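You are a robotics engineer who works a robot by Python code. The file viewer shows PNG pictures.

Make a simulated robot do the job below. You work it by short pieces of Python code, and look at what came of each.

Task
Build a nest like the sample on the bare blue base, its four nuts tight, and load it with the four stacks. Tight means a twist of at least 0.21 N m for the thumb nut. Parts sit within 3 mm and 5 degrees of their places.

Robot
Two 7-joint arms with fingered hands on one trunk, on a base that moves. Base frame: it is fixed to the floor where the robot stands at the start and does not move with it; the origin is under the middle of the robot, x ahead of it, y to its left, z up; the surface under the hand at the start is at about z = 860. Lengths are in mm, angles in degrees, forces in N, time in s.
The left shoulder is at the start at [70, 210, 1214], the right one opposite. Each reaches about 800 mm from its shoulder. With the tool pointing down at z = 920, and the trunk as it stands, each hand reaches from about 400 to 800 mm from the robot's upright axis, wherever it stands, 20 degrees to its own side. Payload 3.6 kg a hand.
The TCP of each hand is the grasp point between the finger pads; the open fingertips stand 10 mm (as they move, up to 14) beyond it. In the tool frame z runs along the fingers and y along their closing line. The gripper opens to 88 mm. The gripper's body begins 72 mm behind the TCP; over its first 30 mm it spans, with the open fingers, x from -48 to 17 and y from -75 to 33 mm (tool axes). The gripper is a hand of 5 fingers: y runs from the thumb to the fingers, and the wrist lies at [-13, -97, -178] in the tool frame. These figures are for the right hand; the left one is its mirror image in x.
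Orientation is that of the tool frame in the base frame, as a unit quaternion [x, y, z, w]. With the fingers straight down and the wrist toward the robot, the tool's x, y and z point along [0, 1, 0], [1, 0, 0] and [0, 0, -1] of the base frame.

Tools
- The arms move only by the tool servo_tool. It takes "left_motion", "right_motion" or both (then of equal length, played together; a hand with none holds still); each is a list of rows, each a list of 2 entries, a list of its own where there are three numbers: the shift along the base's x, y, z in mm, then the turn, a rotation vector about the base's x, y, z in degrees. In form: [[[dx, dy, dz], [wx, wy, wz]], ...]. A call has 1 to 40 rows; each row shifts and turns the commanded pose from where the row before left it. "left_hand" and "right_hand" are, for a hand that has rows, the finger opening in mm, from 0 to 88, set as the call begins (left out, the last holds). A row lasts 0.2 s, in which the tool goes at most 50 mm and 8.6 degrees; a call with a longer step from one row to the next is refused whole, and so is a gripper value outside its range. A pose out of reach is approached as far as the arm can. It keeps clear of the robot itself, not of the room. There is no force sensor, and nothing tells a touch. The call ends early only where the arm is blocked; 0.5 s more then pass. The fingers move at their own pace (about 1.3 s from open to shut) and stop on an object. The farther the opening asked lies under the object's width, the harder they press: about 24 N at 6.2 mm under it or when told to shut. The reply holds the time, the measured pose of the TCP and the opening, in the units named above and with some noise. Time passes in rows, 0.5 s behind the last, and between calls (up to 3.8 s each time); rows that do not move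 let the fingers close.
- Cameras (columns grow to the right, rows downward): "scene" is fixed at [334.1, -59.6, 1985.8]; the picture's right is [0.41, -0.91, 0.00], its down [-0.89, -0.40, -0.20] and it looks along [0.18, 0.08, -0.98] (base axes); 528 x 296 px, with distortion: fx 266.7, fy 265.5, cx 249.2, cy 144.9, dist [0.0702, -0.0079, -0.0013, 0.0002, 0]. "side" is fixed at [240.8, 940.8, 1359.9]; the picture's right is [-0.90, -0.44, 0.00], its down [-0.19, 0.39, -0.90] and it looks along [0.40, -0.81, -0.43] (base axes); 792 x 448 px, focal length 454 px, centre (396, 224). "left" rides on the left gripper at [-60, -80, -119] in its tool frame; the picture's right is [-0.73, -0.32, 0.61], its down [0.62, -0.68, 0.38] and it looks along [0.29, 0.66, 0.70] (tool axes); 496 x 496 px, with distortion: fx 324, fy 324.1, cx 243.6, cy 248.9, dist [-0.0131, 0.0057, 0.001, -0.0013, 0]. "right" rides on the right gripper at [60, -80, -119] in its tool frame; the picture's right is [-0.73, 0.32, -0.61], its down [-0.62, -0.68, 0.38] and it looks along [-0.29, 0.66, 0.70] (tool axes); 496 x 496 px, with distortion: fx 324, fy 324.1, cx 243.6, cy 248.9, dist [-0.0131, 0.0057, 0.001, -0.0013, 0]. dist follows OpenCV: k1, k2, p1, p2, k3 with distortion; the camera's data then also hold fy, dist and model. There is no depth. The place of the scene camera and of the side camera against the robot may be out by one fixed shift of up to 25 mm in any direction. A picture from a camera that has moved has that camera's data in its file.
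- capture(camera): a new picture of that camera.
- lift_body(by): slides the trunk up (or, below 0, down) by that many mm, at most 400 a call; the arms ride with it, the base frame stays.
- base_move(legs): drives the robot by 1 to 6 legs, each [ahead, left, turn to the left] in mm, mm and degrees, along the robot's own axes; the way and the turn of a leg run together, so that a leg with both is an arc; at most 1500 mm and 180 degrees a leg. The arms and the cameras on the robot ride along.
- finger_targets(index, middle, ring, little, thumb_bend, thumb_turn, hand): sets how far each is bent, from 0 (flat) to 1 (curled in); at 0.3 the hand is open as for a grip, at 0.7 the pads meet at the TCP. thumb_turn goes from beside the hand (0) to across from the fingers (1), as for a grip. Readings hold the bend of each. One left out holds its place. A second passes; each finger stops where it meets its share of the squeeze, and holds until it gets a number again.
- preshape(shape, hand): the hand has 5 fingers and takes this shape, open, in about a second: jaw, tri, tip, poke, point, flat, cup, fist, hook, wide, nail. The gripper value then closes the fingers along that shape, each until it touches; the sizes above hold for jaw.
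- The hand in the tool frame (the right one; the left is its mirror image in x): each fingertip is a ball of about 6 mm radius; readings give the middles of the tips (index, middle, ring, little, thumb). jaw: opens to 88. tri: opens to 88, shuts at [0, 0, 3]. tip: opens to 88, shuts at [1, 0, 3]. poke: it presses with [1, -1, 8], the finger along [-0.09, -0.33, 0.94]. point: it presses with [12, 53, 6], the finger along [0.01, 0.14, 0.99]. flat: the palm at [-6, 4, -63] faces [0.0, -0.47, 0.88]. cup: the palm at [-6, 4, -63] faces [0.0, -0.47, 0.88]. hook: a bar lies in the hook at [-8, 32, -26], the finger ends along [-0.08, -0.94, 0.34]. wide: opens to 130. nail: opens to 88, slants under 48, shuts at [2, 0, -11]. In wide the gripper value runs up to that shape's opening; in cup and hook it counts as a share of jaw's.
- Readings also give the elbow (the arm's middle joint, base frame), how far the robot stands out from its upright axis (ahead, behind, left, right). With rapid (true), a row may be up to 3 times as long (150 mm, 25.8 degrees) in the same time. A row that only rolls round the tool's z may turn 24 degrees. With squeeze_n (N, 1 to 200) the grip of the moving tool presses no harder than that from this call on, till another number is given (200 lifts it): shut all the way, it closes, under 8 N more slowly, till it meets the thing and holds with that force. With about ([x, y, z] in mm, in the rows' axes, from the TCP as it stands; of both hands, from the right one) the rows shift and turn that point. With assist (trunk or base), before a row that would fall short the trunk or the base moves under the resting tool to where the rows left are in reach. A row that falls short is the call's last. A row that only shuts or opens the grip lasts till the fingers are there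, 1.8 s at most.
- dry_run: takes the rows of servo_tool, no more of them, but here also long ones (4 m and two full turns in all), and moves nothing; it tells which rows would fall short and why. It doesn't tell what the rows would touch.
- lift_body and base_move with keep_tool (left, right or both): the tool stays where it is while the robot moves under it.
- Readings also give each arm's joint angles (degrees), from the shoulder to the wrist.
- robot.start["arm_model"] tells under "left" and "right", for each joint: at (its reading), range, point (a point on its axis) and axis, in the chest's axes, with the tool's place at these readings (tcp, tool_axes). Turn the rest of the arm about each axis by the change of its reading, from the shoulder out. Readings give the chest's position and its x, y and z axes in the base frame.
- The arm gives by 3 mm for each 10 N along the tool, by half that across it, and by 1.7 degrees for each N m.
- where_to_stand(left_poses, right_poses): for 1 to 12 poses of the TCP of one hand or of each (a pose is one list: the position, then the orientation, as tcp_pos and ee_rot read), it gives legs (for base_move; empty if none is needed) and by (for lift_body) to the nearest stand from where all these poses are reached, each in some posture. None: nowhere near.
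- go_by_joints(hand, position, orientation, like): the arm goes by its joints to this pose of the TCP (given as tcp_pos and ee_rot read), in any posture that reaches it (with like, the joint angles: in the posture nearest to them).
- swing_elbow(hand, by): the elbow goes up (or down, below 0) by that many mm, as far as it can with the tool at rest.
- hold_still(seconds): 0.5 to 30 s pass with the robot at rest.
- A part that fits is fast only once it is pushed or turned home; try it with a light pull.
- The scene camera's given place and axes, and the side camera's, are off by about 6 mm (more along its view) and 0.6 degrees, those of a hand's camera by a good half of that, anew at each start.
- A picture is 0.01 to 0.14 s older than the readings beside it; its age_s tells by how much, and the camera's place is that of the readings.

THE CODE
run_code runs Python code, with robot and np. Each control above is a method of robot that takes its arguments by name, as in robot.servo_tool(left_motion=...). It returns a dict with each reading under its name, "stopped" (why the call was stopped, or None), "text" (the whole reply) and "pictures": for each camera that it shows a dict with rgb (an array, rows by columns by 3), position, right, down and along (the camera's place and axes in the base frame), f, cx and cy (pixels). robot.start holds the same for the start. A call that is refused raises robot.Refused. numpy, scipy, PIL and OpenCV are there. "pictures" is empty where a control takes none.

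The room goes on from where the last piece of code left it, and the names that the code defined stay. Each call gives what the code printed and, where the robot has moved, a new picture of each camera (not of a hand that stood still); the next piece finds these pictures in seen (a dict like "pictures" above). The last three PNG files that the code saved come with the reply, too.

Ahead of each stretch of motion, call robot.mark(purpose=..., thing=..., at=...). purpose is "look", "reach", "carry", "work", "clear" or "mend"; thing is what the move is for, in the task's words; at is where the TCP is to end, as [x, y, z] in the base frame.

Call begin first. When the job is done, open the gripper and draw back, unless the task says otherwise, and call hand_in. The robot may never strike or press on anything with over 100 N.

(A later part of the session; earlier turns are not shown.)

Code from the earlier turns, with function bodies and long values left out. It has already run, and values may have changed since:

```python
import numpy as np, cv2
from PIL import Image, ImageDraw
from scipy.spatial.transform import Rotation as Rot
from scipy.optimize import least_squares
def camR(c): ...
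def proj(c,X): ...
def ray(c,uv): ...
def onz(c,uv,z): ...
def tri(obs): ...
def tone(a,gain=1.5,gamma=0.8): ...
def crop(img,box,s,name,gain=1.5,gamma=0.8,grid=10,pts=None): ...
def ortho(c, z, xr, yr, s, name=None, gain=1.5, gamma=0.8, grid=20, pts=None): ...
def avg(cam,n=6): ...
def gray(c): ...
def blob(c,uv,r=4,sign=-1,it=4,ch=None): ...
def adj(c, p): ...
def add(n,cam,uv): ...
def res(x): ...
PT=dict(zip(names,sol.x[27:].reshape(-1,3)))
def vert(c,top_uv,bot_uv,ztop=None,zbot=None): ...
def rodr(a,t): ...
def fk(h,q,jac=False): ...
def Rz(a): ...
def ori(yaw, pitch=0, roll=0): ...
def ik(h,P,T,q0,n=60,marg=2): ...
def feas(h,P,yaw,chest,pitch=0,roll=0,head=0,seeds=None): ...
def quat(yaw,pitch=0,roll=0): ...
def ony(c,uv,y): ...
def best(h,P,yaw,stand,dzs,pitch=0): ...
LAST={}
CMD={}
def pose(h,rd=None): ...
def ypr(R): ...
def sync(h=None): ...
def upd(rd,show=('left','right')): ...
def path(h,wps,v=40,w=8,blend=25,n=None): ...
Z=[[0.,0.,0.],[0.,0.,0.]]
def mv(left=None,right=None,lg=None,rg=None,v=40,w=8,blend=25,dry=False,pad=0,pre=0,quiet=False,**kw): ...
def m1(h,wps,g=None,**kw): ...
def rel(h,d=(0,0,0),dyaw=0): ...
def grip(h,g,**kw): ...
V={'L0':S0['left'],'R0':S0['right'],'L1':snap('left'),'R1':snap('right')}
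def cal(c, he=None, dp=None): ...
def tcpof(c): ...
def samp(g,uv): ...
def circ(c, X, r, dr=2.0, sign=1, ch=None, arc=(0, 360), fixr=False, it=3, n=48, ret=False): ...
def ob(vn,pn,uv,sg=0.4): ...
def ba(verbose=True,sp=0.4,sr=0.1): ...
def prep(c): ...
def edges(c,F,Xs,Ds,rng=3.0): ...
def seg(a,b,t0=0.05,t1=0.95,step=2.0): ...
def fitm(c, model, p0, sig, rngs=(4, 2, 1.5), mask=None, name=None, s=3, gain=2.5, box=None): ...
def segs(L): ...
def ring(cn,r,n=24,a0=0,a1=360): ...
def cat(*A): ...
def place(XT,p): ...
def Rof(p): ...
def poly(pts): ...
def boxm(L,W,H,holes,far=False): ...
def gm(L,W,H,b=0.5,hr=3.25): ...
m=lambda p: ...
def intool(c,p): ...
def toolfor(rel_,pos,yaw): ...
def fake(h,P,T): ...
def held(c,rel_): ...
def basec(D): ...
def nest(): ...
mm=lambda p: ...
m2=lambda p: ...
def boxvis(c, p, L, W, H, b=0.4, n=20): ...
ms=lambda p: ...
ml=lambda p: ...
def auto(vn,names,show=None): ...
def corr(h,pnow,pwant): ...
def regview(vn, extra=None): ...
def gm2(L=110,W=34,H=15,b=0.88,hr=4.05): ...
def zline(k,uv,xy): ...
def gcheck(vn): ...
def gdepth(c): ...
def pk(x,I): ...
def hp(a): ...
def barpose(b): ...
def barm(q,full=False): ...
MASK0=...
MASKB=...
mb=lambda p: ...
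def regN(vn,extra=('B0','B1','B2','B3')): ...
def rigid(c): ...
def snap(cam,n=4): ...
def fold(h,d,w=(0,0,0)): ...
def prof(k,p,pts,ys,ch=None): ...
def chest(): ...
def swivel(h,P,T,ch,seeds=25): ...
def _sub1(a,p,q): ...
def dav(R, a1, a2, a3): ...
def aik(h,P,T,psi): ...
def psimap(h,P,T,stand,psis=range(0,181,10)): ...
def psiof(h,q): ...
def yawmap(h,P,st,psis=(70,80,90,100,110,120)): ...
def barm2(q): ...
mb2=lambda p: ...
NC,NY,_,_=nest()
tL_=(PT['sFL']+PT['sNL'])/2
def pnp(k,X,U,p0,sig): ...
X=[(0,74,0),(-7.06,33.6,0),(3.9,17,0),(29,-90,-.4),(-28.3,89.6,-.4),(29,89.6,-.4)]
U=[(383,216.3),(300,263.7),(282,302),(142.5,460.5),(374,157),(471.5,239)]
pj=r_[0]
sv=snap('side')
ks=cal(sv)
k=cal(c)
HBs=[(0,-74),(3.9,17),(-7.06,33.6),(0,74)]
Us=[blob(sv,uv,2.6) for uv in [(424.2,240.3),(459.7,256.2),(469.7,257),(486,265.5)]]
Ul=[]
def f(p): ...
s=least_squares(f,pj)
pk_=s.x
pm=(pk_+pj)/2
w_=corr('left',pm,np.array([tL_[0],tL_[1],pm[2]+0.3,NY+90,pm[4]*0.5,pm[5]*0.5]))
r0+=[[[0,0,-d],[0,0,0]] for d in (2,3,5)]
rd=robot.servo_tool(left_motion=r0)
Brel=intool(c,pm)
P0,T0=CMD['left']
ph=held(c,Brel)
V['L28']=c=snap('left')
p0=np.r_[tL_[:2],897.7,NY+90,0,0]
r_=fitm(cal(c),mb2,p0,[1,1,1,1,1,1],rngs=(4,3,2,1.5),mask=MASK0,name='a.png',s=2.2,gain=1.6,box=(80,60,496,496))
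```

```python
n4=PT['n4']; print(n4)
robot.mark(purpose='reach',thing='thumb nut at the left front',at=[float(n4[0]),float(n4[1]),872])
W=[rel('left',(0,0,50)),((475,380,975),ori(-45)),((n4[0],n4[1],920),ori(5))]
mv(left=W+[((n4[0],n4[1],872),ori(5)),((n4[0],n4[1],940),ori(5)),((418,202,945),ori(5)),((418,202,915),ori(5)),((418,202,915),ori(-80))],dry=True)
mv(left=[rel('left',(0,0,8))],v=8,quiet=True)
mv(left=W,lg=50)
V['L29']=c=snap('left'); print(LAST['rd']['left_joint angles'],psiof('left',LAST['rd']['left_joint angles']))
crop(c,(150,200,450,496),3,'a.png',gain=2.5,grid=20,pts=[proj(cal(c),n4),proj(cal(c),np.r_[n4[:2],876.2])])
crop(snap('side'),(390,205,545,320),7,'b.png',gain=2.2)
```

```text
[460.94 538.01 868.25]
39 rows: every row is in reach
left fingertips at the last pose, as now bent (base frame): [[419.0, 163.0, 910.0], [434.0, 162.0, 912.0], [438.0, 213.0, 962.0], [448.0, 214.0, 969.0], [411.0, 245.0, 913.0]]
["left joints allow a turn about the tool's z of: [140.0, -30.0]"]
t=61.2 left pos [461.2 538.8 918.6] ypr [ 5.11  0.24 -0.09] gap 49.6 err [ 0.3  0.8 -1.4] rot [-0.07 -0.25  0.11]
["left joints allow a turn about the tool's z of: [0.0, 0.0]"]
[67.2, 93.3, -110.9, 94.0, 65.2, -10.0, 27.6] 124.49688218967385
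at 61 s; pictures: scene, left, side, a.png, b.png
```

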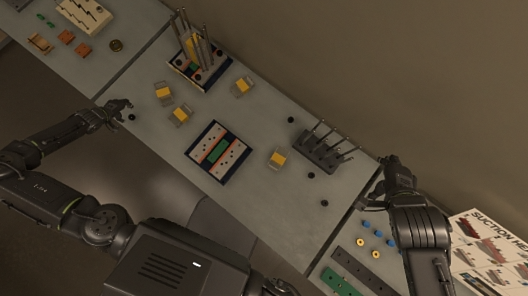

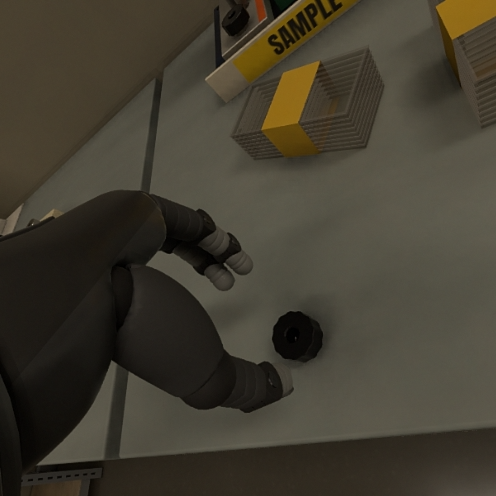

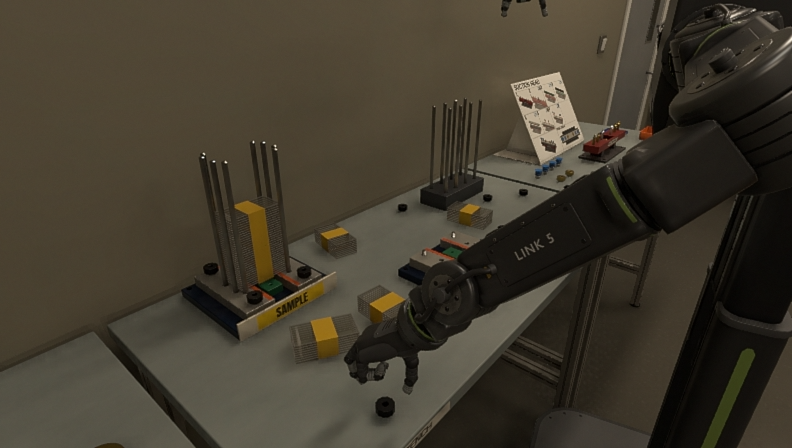

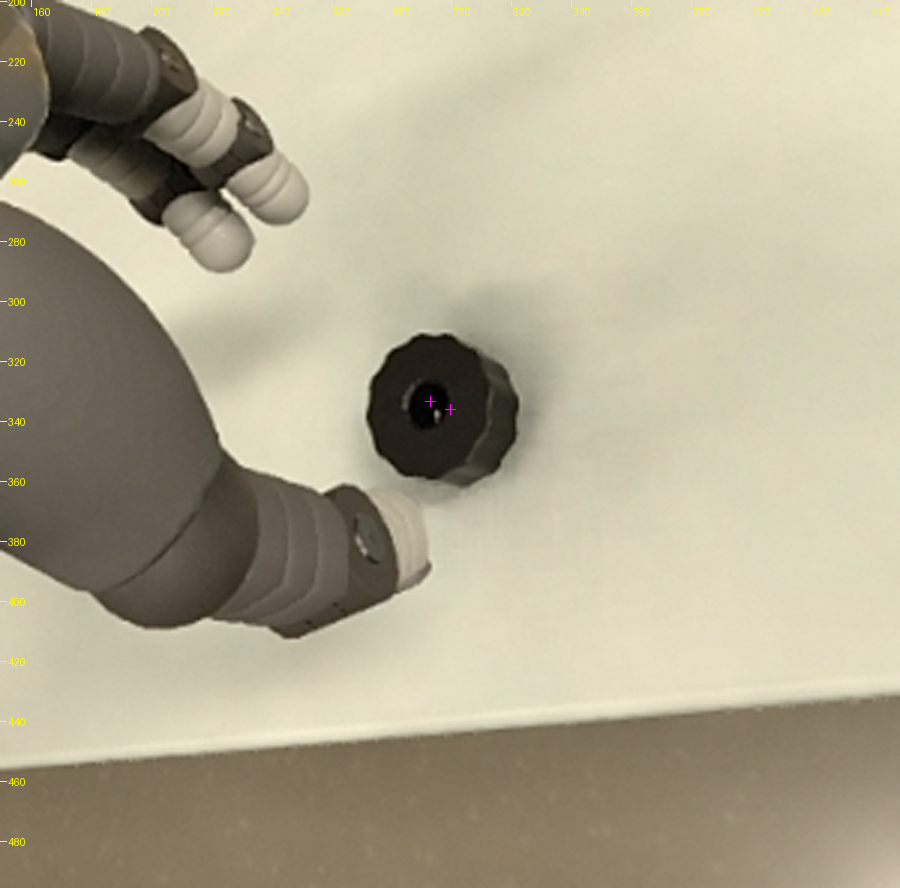

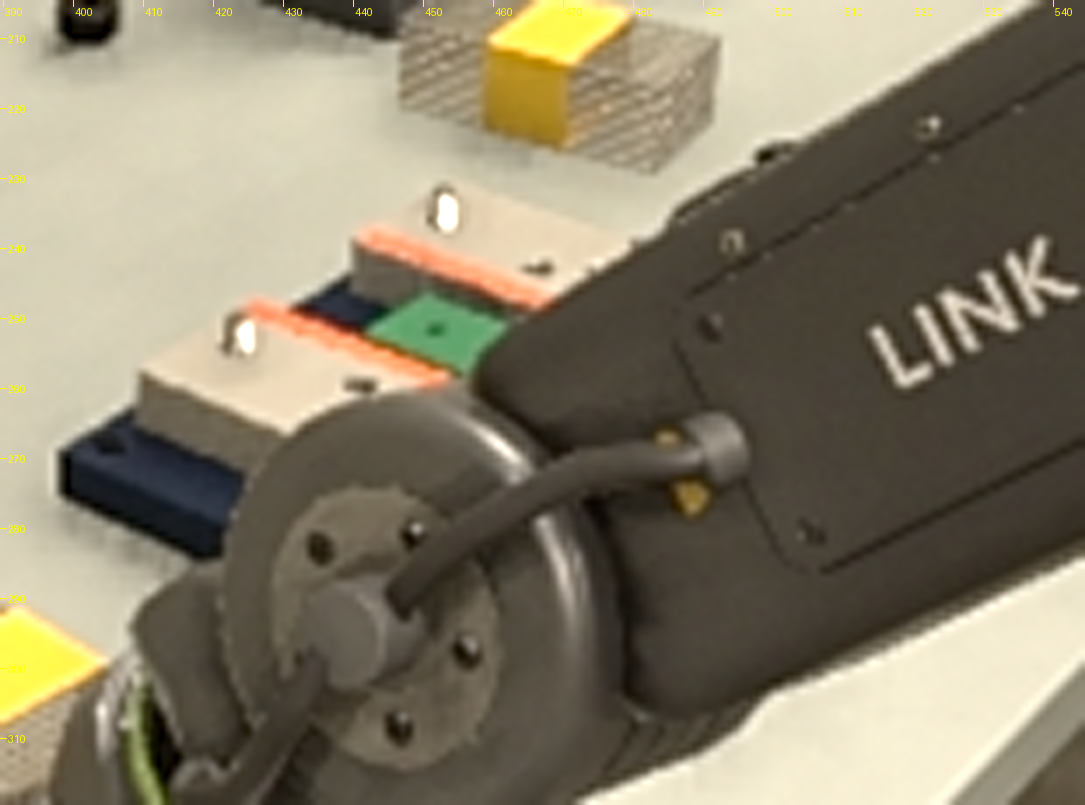

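```python
def nutm(k,X,R=13.6,H=16,hr=4.3,hole=True):
    d=k['position']-X; a0=np.degrees(np.arctan2(d[1],d[0]))
    t=np.array([-np.sin(np.radians(a0)),np.cos(np.radians(a0)),0])
    A=[ring((0,0,-0.4),R,40,a0+95,a0+265),ring((0,0,-H+0.5),R,40,a0-85,a0+85)]
    if hole: A.append(ring((0,0,-0.4),hr,24))
    return cat(*A)
k=cal(c); X0=onz(k,(288.3,334.5),876); print(X0)
r_=fitm(k,lambda p:place(nutm(k,X0,p[6],p[7],p[8]),p),[*X0,0,0,0,13.6,16,4.3],[1,1,.1,.01,.01,.01,1,2,.5],rngs=(3,2,2),name='a.png',s=10,gain=4); print(r_)
for vn in ['L3','L4']:
    k=cal(V[vn]); X0=PT['n1t']
    print(fitm(k,lambda p:place(nutm(k,X0,p[6],p[7],p[8]),p),[*X0,0,0,0,13.6,16,4.3],[1,1,.1,.01,.01,.01,1,2,.5],rngs=(3,2,2),name='b.png',s=10,gain=4))
pn=r_[0]; print(tcpof(c)[0]-CMD['left'][0])
```

```text
[461.96 541.14 876.  ]
(array([461.05, 539.06, 875.99,  -0.  ,   0.  ,  -0.  ,  13.67,  11.46,   4.43]), array([0.08, 0.07, 0.1 , 0.01, 0.01, 0.01, 0.07, 0.33, 0.07]), (104, 0.33))
(array([736.38, -96.27, 876.37,   0.  ,  -0.  ,   0.  ,  13.67,  17.93,   4.49]), array([0.09, 0.13, 0.1 , 0.01, 0.01, 0.01, 0.08, 0.23, 0.07]), (104, 0.31))
(array([736.55, -96.92, 876.38,  -0.  ,  -0.  ,  -0.  ,  13.57,  17.37,   4.52]), array([0.1 , 0.16, 0.1 , 0.01, 0.01, 0.01, 0.07, 0.21, 0.09]), (104, 0.37))
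[-0.56  0.58 -1.04]
at 61 s; pictures: a.png, b.png
```

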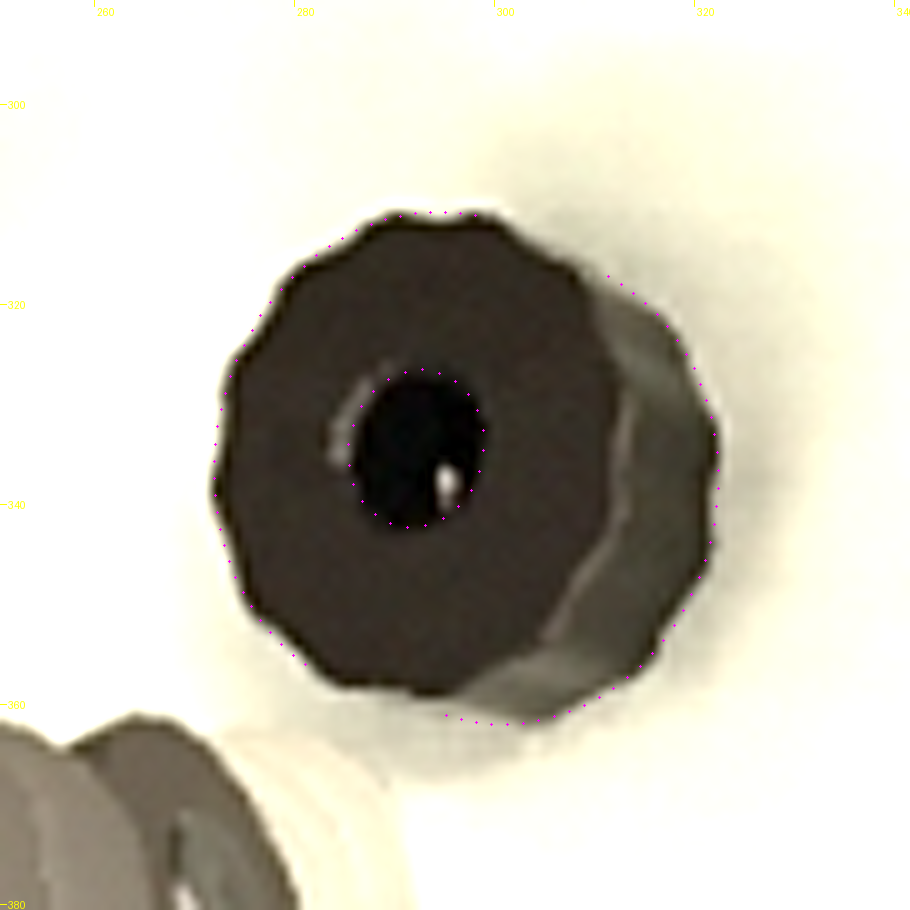

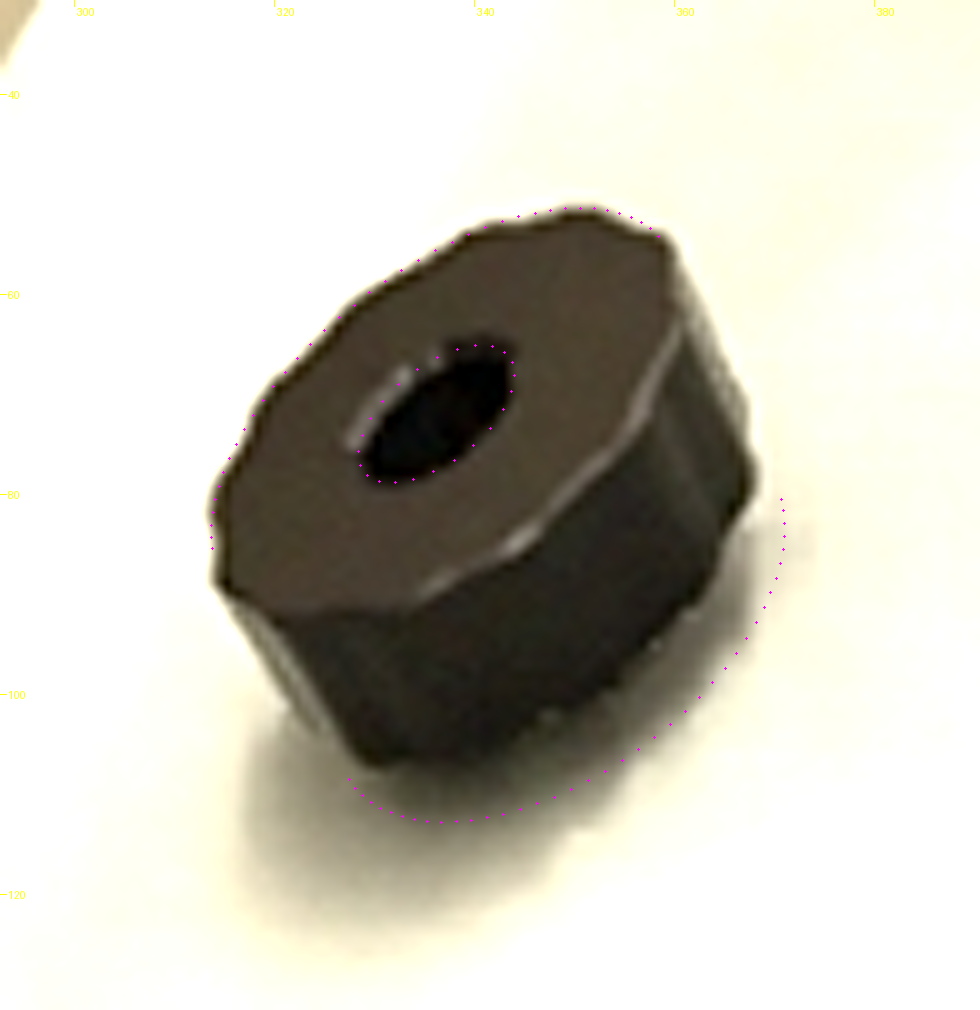

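```python
mv(left=[((pn[0]+0.8,pn[1]-0.3,873.5),ori(5))],v=25,lg=44)
grip('left',0)
V['L30']=c=snap('left')
crop(c,(180,220,340,400),5,'a.png',gain=3.5,grid=20)
robot.mark(purpose='carry',thing='thumb nut onto the near left stud',at=[418,202,922])
mv(left=[rel('left',(0,0,55)),((440,300,950),ori(5)),((PT['sNL'][0],PT['sNL'][1],940),ori(5))],pre=1)
V['L31']=c=snap('left'); print(c['tips'][[0,1,4]].tolist(),LAST['rd']['left_joint angles'],psiof('left',LAST['rd']['left_joint angles']))
crop(c,(180,220,340,400),5,'b.png',gain=3.5,grid=20)
crop(c,(0,0,496,496),2,'c.png',gain=2,grid=20,pts=[proj(cal(c),PT[n]) for n in ['sNL','sFL','sFR','sNR','dN','dF']])
```

```text
t=62.4 left pos [461.2 540.7 873.8] ypr [ 5.11 -0.08 -0.08] gap 43.5 err [-0.7  1.9  0.3] rot [-0.08  0.08  0.11]
["left joints allow a turn about the tool's z of: [0.0, -170.0]"]
t=64.0 left pos [461.4 540.8 873.9] ypr [ 5.11 -0.16  0.01] gap 20.9 err [-0.5  2.   0.4] rot [-0.01  0.16  0.11]
 tips [[-6.9, 15.2, 2.3], [8.3, 15.9, 3.3], [21.4, -5.6, -49.3], [30.2, -6.8, -54.3], [0.7, -16.5, 2.1]]
t=67.2 left pos [418.9 202.2 941.3] ypr [5.11 0.09 0.24] gap 17.6 err [0.8 0.  1.3] rot [ 0.25 -0.07  0.11]
["left joints allow a turn about the tool's z of: [60.0, 0.0]"]
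[[-10.5, 15.3, 3.5], [8.0, 15.0, 1.9], [-0.6, -15.6, 1.4]] [66.6, 63.1, -117.1, 139.9, 5.9, -76.4, 104.2] 100.74145672523363
at 67 s; pictures: scene, left, side, a.png, b.png, c.png
```

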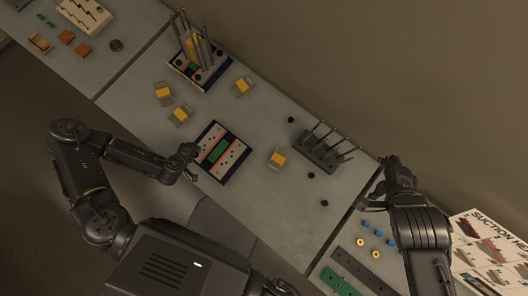

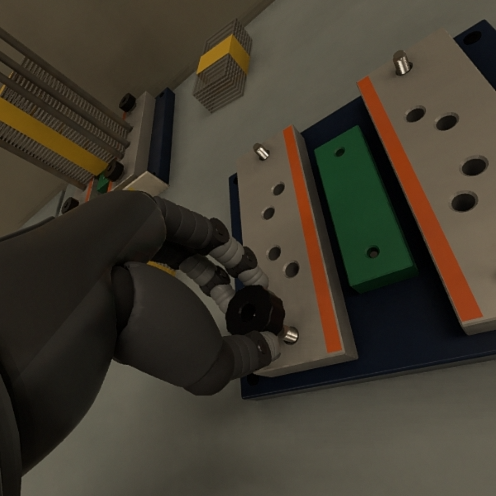

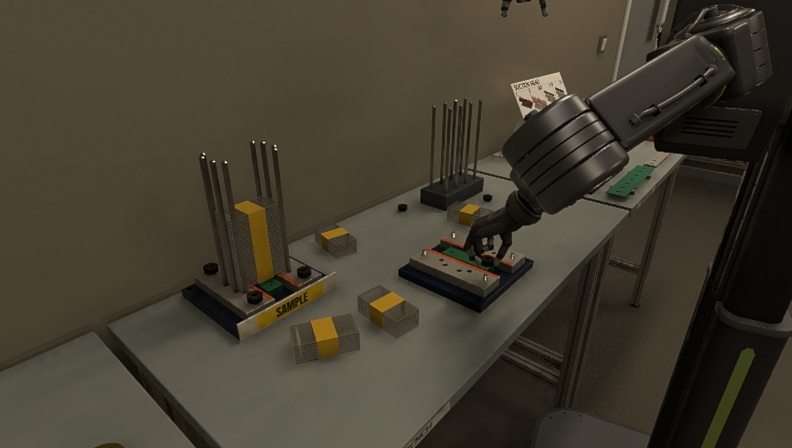

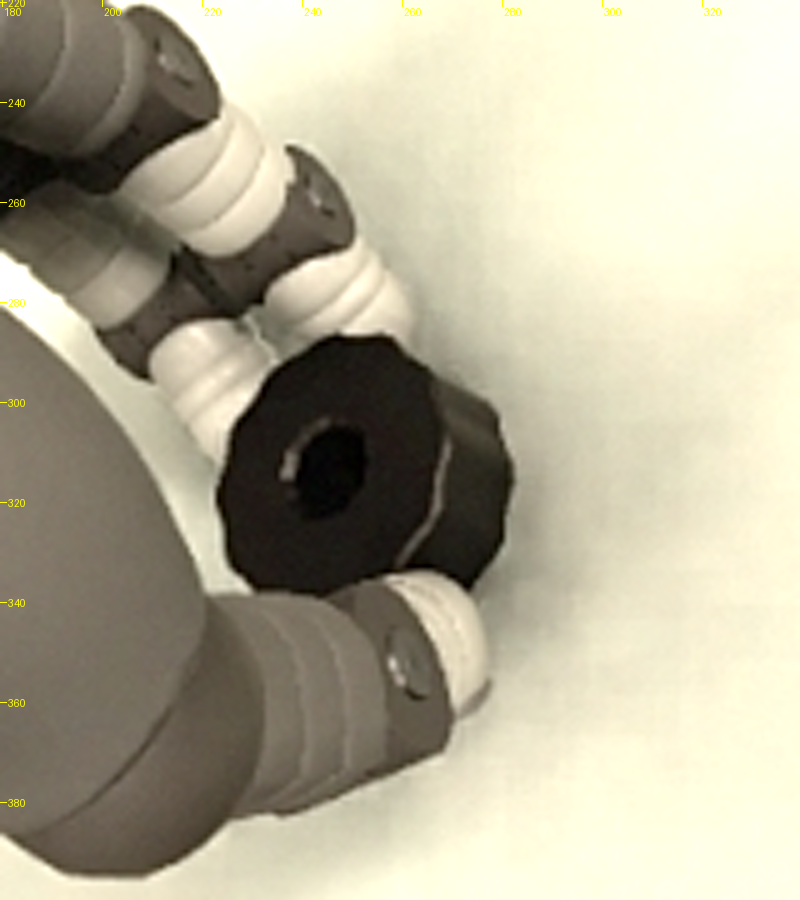

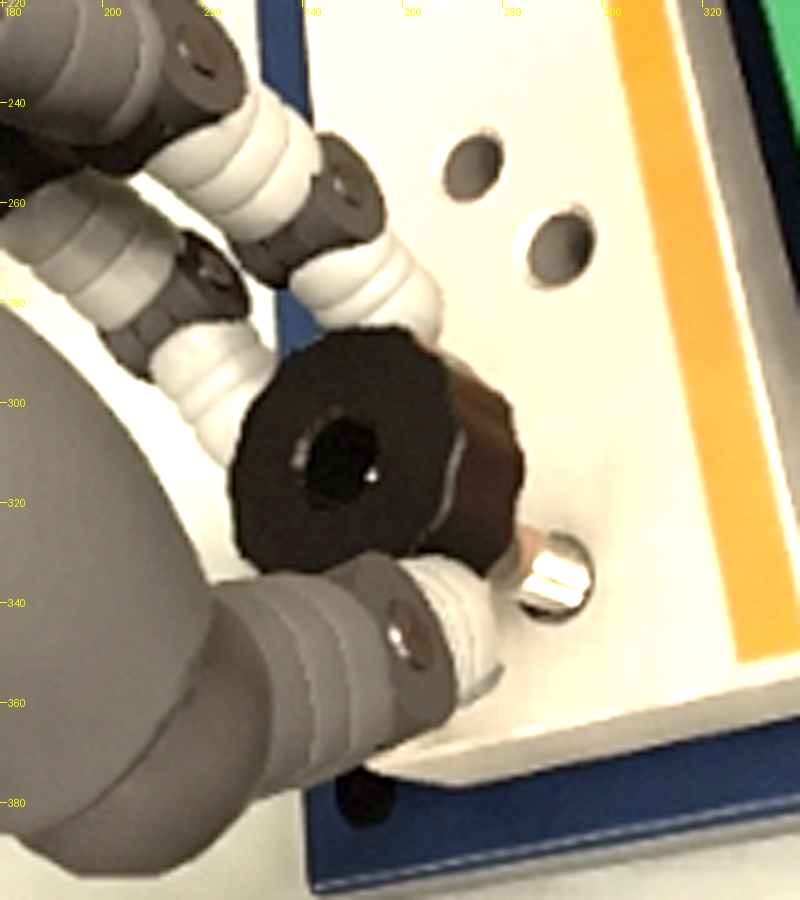

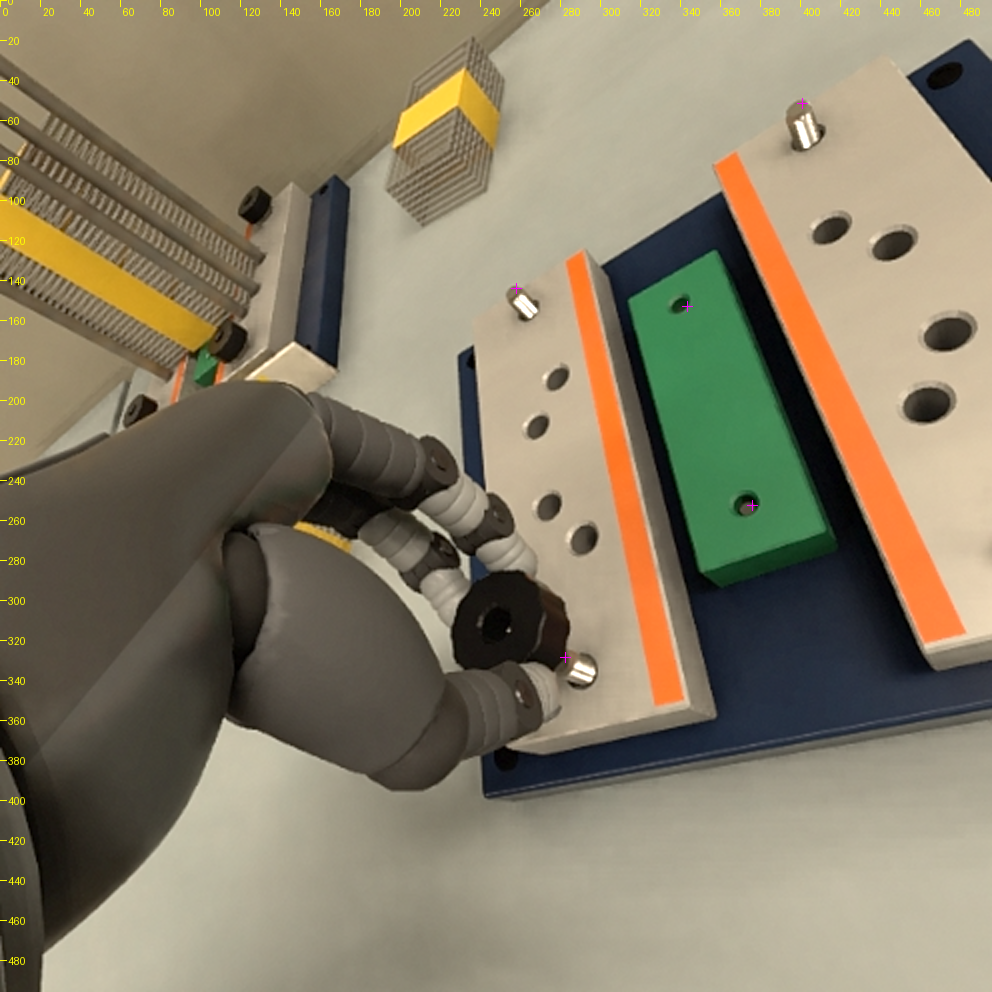

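```python
ZBAR=897.8
def barposes():
    NC,NY,_,_=nest()
    return {'R':np.r_[(PT['sFR']+PT['sNR'])[:2]/2,ZBAR,NY-90,0,0],'L':np.r_[(PT['sFL']+PT['sNL'])[:2]/2,ZBAR,NY+90,0,0]}
BP=barposes()
def stripem(holes=True):
    s0,s1,sl=-27.65,-19.7,88
    S=[((s0,-sl,0),(s0,sl,0),24,.02,.98),((s1,-sl,0),(s1,sl,0),44,.02,.98),((s0,-sl,0),(s1,-sl,0),8,.2,.8),((s0,sl,0),(s1,sl,0),8,.2,.8)]
    A=[segs(S)]
    if holes: A+=[ring((x,y*s,-0.85),5.06,14) for x,y in [(-7.06,33.6),(3.9,17)] for s in(-1,1)]
    return cat(*A)
def regE(c,mask,name=None,holes=True,s=2,sig=(0.6,0.12),rngs=(4,2.5,1.5,1.5)):
    SM=stripem(holes); W=cat(place(SM,BP['R']),place(SM,BP['L'])); F=prep(c); d=np.zeros(6); sg=np.r_[[sig[0]]*3,[sig[1]]*3]
    for rng in rngs:
        k=cal(c,None,d); front=((W[0]-k['position'])@k['along'])>20
        E,nr,ok=edges(k,F,W[0],W[1],rng); q=np.clip(E.round().astype(int),0,495); ok&=front
        if mask is not None: ok&=~mask[q[:,1],q[:,0]]
        f=lambda y:np.r_[((proj(cal(c,None,y*sg),W[0])-E)*nr).sum(1)[ok]/0.6,np.repeat(y/4,16)]
        so=least_squares(f,d/sg,loss='cauchy',f_scale=1.0); d=so.x*sg
    c['dp']=d; r=so.fun[:-96]*0.6; print('  regE dp',d,'n',ok.sum(),'med',np.median(np.abs(r)).round(2))
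    if name:
        uv=proj(cal(c),W[0]); im=crop(c,(0,0,496,496),s,None,gain=1.8,grid=20); dr=ImageDraw.Draw(im)
        for q,o in zip(uv,ok):
            x=(q[0]+.5)*s-.5;y=(q[1]+.5)*s-.5; dr.ellipse([x-1,y-1,x+1,y+1],fill=(255,0,255) if o else (0,0,255))
        im.save(name)
    return d
HANDN=poly([(0,230),(120,185),(160,190),(228,218),(258,250),(272,280),(288,310),(302,335),(295,348),(278,365),(235,385),(215,400),(180,395),(112,364),(20,480),(0,496)])
regE(c,HANDN,'a.png')
FING={'left':poly([(215,338),(232,333),(258,327),(276,331),(284,350),(270,372),(215,390)])}
def fitnut(c,X0,name=None,sz=1.0,mask=None,st=3):
    k=cal(c); NM=nutm(k,X0,13.65,11.8,4.4)
    return fitm(k,lambda p:place(NM,p),[*X0,0,0,0],[1,1,sz,.01,st,st],rngs=(4,3,2),mask=mask,name=name,s=8,gain=4)
k=cal(V['L30']); r30=fitnut(V['L30'],onz(k,(245.5,314),876.2),'b.png',sz=0.1,mask=FING,st=0.1); print(r30,intool(V['L30'],r30[0])[0])
k=cal(c); z=tcpof(c)[0][2]-intool(V['L30'],r30[0])[0][2]; r31=fitnut(c,onz(k,(247.5,312),z),'c.png',mask=FING); print(r31,intool(c,r31[0])[0])
print(tcpof(c)[0]-CMD['left'][0])
```

```text
regE dp [ 0.62 -1.78 -0.04 -0.06  0.01 -0.13] n 280 med 0.12
(array([461.41, 540.24, 876.18,  -0.  ,   0.04,   0.03]), array([0.08, 0.07, 0.1 , 0.01, 0.1 , 0.1 ]), (81, 0.3)) [-0.57  0.7  -2.56]
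(array([419.11, 198.88, 942.71,   0.  ,   1.59,   0.56]), array([0.23, 0.19, 0.37, 0.01, 0.63, 0.64]), (84, 0.3)) [-2.01  1.05 -2.24]
[-0.17 -1.37  0.48]
at 67 s; pictures: a.png, b.png, c.png
```

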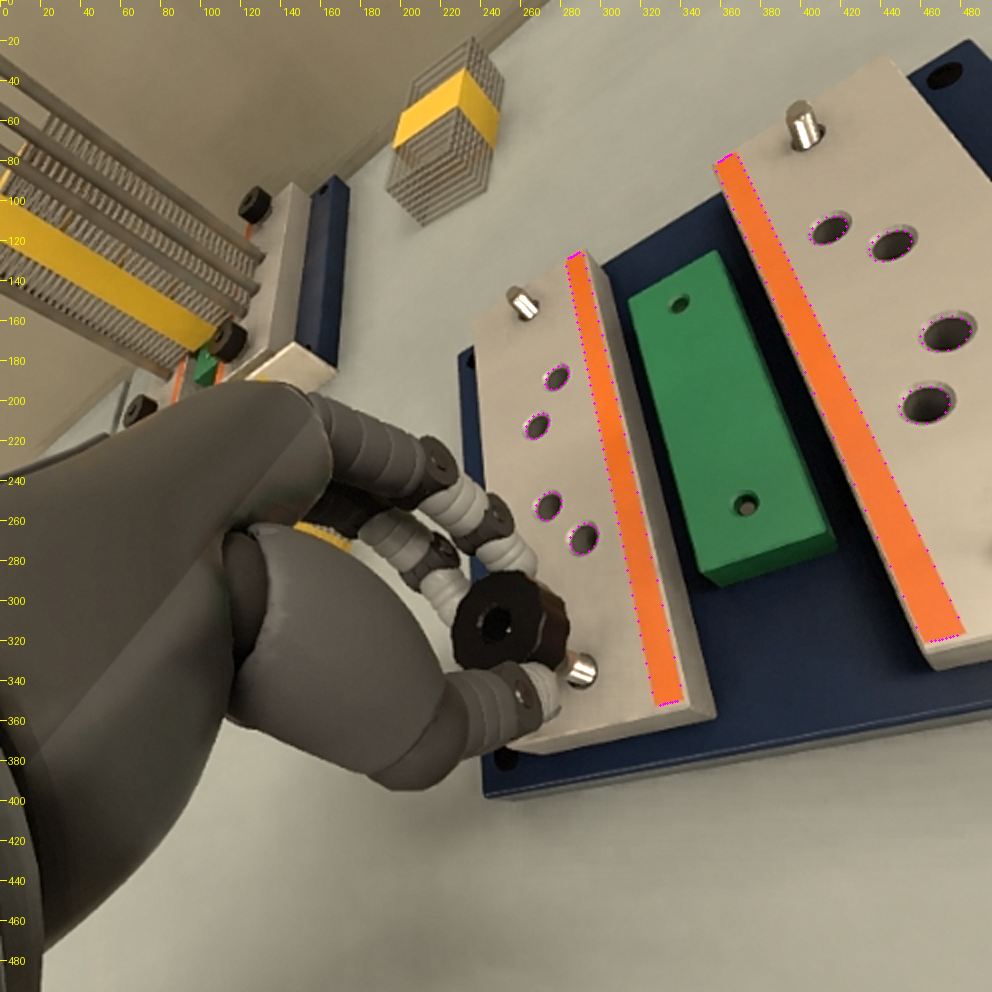

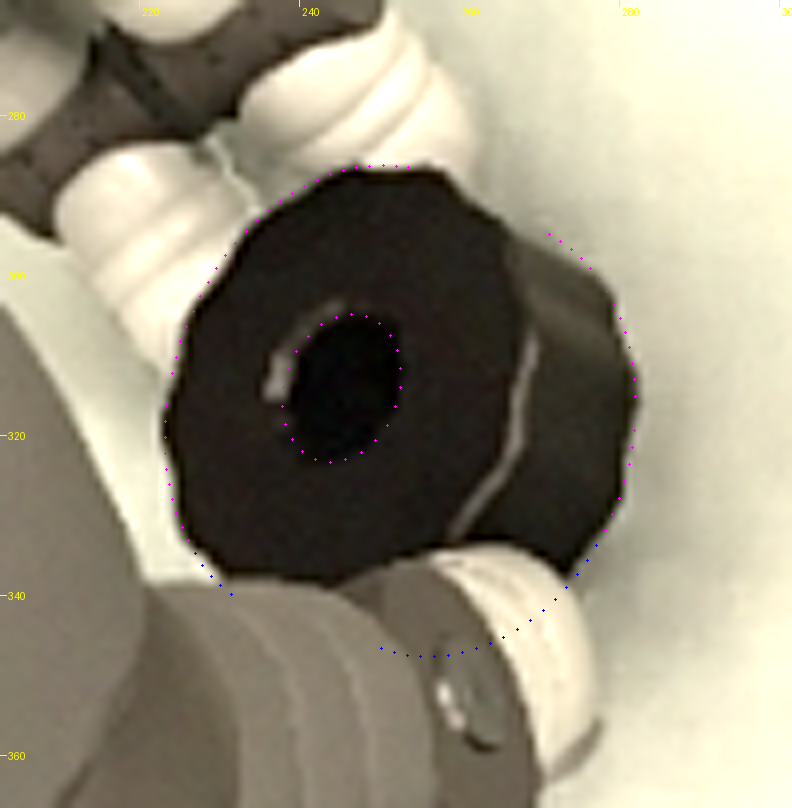

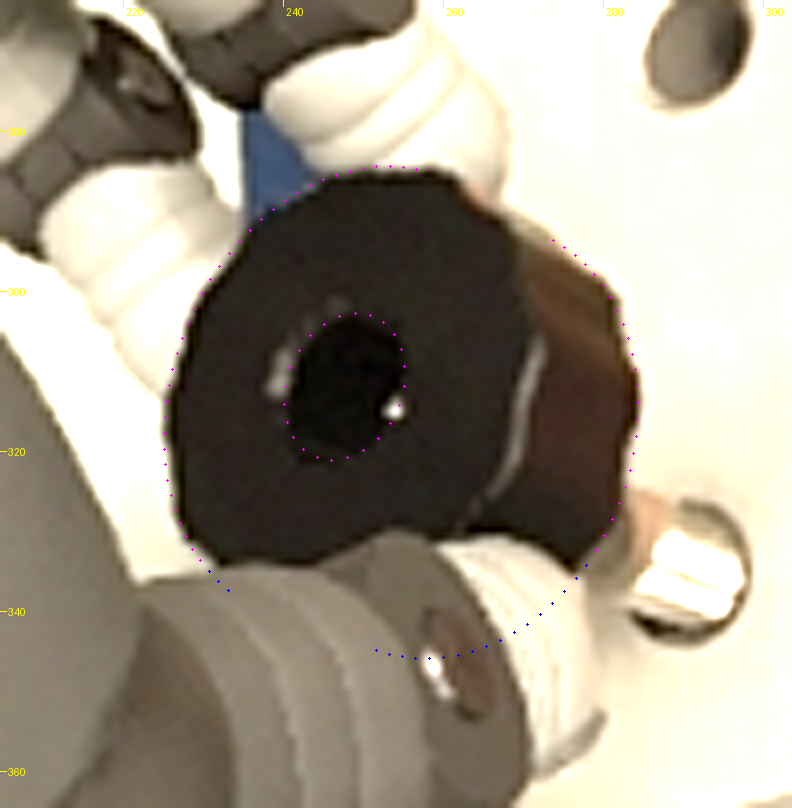

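```python
pn=r31[0].copy(); Nrel=intool(c,np.r_[pn[:3],0,0,0]); st=PT['sNL']; print(st)
mv(left=[rel('left',(st[0]-pn[0],st[1]-pn[1]-0.4,st[2]+17.5-pn[2]))],v=10)
V['L32']=c=snap('left'); regE(c,HANDN); ph=held(c,Nrel)
r_=fitnut(c,ph[:3],'a.png',mask=FING); print(r_,intool(c,r_[0])[0],r_[0][:3]-st,ph[:3]-st); print(tcpof(c)[0]-CMD['left'][0])
crop(snap('side'),(450,235,530,305),12,'b.png',gain=2.2)
```

```text
[418.06 202.17 909.28]
t=68.4 left pos [417.1 205.7 924.4] ypr [5.11 0.09 0.24] gap 16.8 err [0.1 0.6 0.3] rot [ 0.25 -0.07  0.11]
["left joints allow a turn about the tool's z of: [60.0, 0.0]"]
  regE dp [ 0.18 -1.12 -0.81 -0.   -0.04 -0.1 ] n 280 med 0.2
(array([418.94, 202.27, 925.46,   0.  ,  -2.95,   0.98]), array([0.2 , 0.17, 0.32, 0.01, 0.54, 0.53]), (86, 0.26)) [-2.46  1.99 -1.46] [ 0.88  0.1  16.17] [-0.09  0.46 16.95]
[-0.26 -0.51 -0.07]
at 68 s; pictures: scene, left, side, a.png, b.png
```

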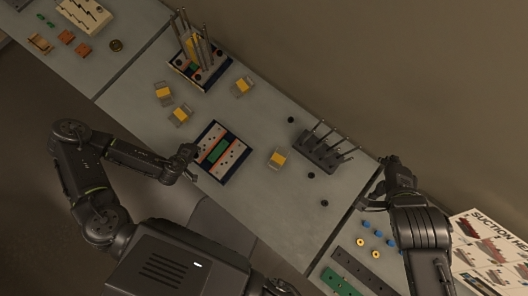

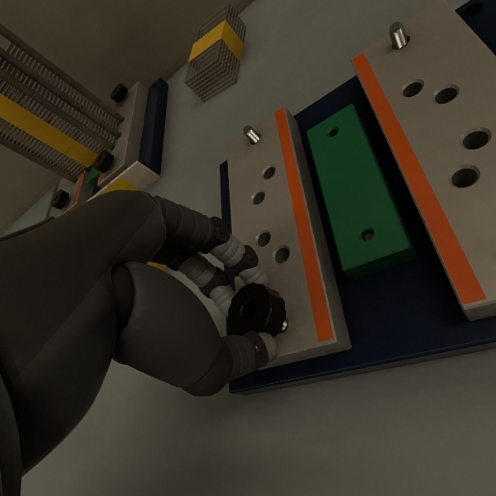

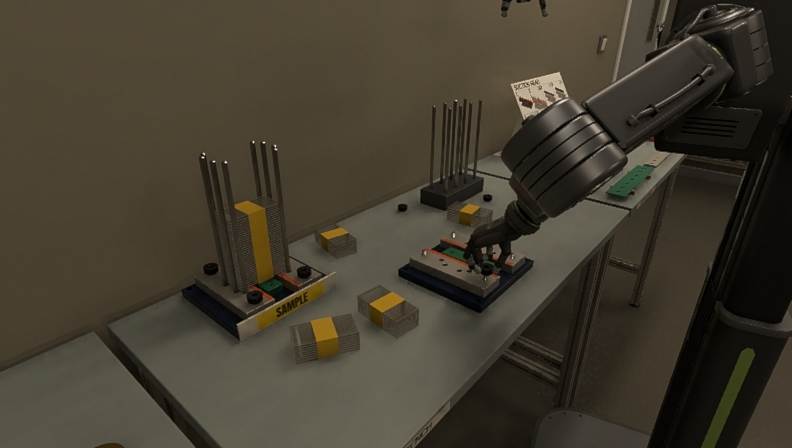

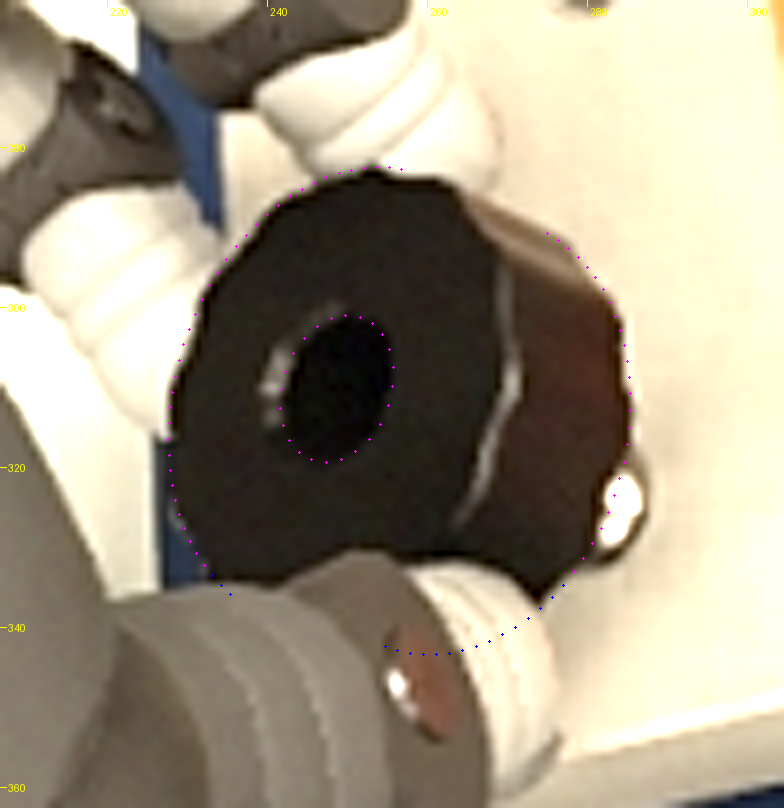

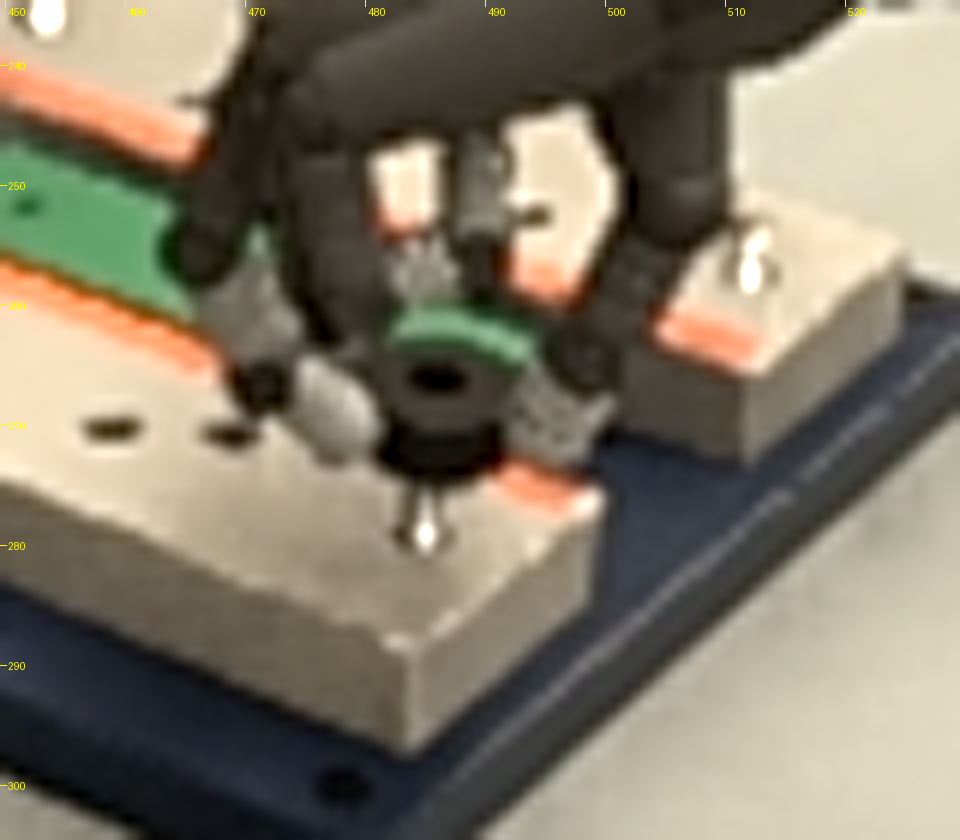

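```python
Nrel=intool(c,np.r_[r_[0][:3],0,0,0])
mv(left=[rel('left',(-0.5,0.3,-5))],v=3)
V['L33']=c=snap('left'); regE(c,HANDN); ph=held(c,Nrel)
r_=fitnut(c,ph[:3],'a.png',mask=FING); print(r_,intool(c,r_[0])[0],r_[0][:3]-st,ph[:3]-st); print(tcpof(c)[0]-CMD['left'][0],c['tips'][[0,1,4]].tolist())
crop(snap('side'),(450,235,530,305),12,'b.png',gain=2.2)
```

```text
t=69.6 left pos [416.9 206.3 917.7] ypr [5.11 0.09 0.24] gap 18.8 err [ 0.4  0.9 -1.4] rot [ 0.25 -0.07  0.11]
["left joints allow a turn about the tool's z of: [60.0, 0.0]"]
  regE dp [-0.28 -0.73 -0.63 -0.04 -0.06 -0.1 ] n 280 med 0.19
(array([419.15, 203.54, 919.31,   0.  ,  -2.74,   0.33]), array([0.24, 0.21, 0.4 , 0.01, 0.57, 0.62]), (85, 0.34)) [-1.85  1.73 -0.9 ] [ 1.09  1.37 10.03] [ 1.4   0.79 10.59]
[ 0.75 -0.12 -0.65] [[-8.2, 16.6, 2.4], [7.4, 14.8, 3.1], [-2.1, -15.9, 2.0]]
at 70 s; pictures: scene, left, side, a.png, b.png
```

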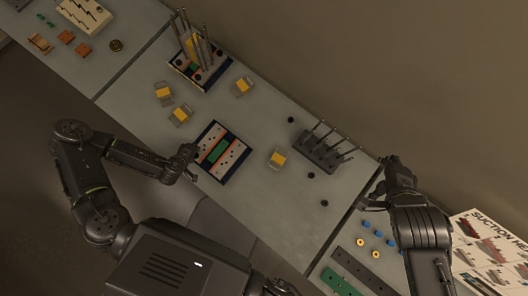

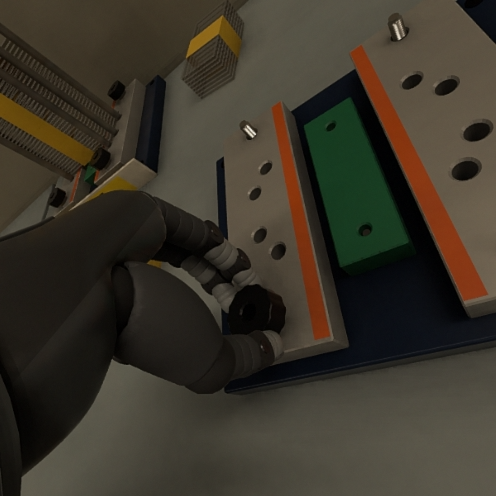

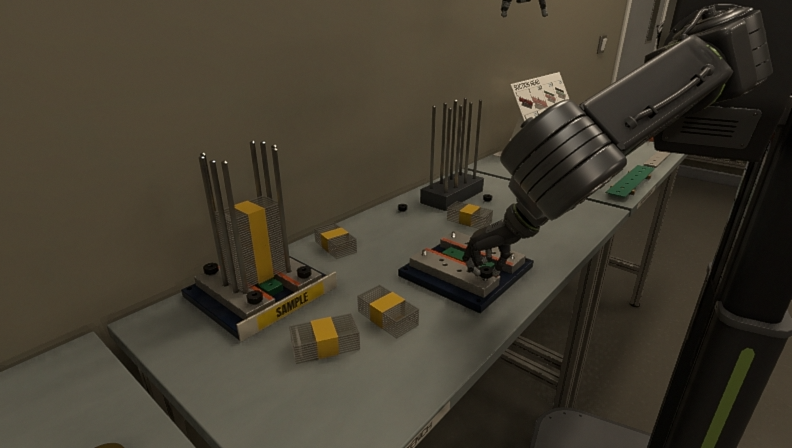

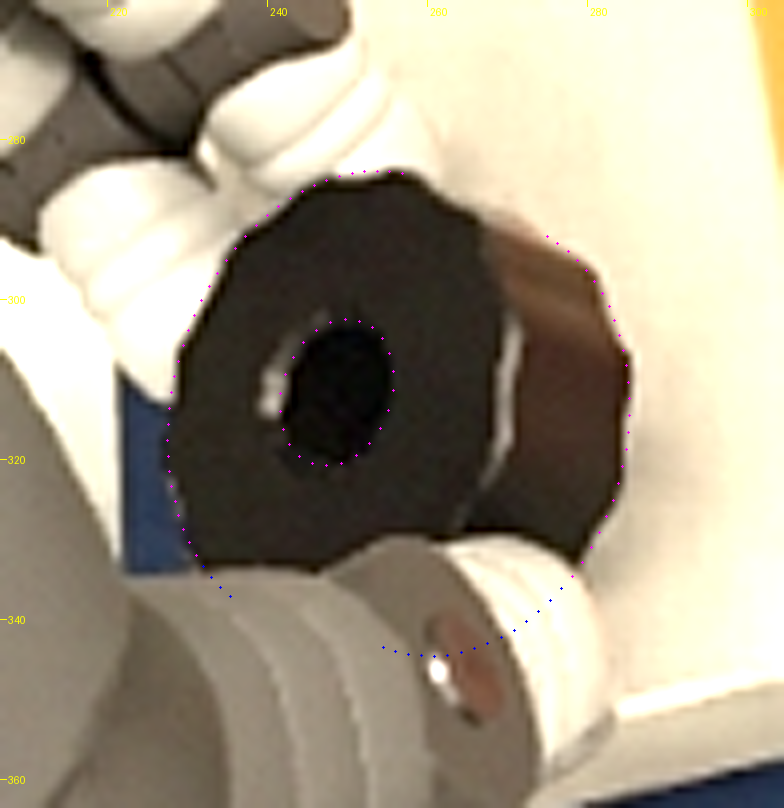

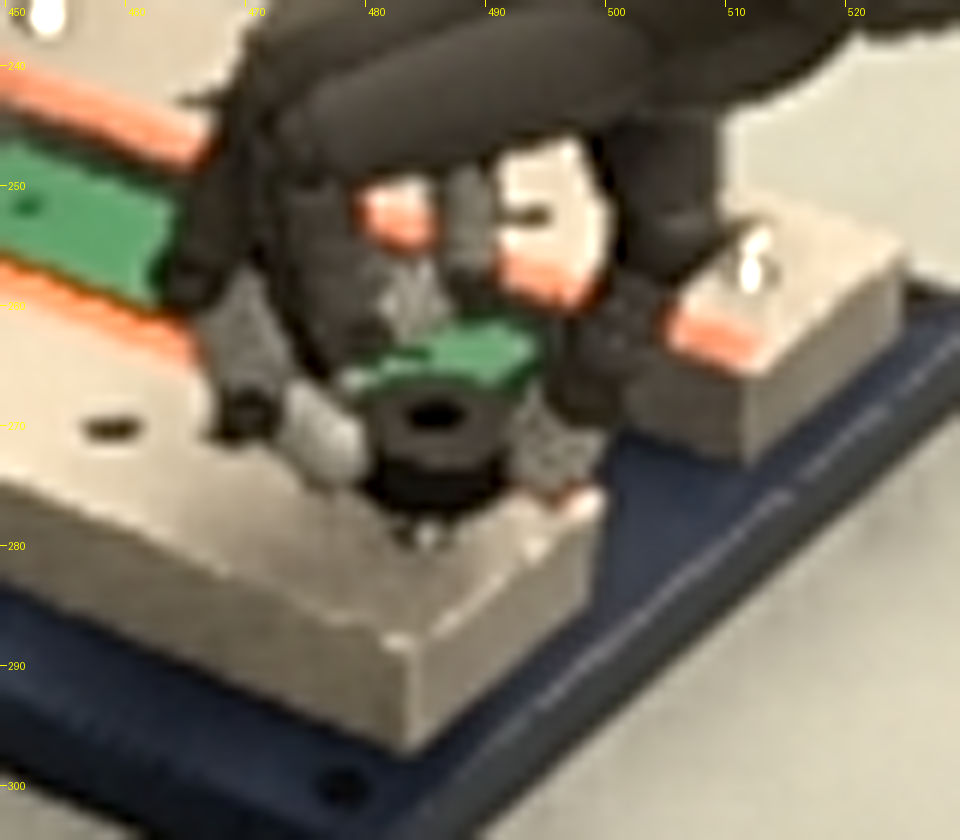

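```python
def nutstate(vn,st,h='left',pic=True,X0=None,mask=None):
    global Nrel
    V[vn]=c=snap(h); regE(c,HAND[h]); ph=held(c,Nrel)[:3] if X0 is None else X0
    r_=fitnut(c,ph,'a.png' if pic else None,mask=mask or FING); Nrel=intool(c,np.r_[r_[0][:3],0,0,0])
    k=cal(c); u=proj(k,r_[0][:3]); 
    print('  nut',r_[0][:3]-st,'tilt',r_[0][4:],r_[2],'z on axis',zline(k,u,st),'in tool',Nrel[0],'hand-cmd',tcpof(c)[0]-CMD[h][0],c['tips'][[0,1,4]].tolist())
    return r_[0]
HAND={'left':HANDN}
mv(left=[rel('left',(-0.8,-0.4,-3.5))],v=3)
pn=nutstate('L34',st)
crop(snap('side'),(450,235,530,305),12,'b.png',gain=2.2)
```

```text
t=70.4 left pos [416.5 207.2 917. ] ypr [5.27 0.33 0.15] gap 17.4 err [0.8 2.2 1.4] rot [ 0.18 -0.32  0.27]
["left joints allow a turn about the tool's z of: [60.0, -10.0]"]
  regE dp [ 1.37 -2.27 -1.21 -0.03 -0.01 -0.03] n 280 med 0.2
  nut [0.88 0.42 9.19] tilt [-0.48 -2.26] (87, 0.3) z on axis (np.float64(919.5999999999276), array([-0.25,  0.52])) in tool [-3.44  1.56 -1.41] hand-cmd [1.38 0.93 1.49] [[-8.9, 17.0, 4.5], [4.6, 16.2, 2.3], [1.2, -16.7, 1.8]]
at 70 s; pictures: scene, side, a.png, b.png
```

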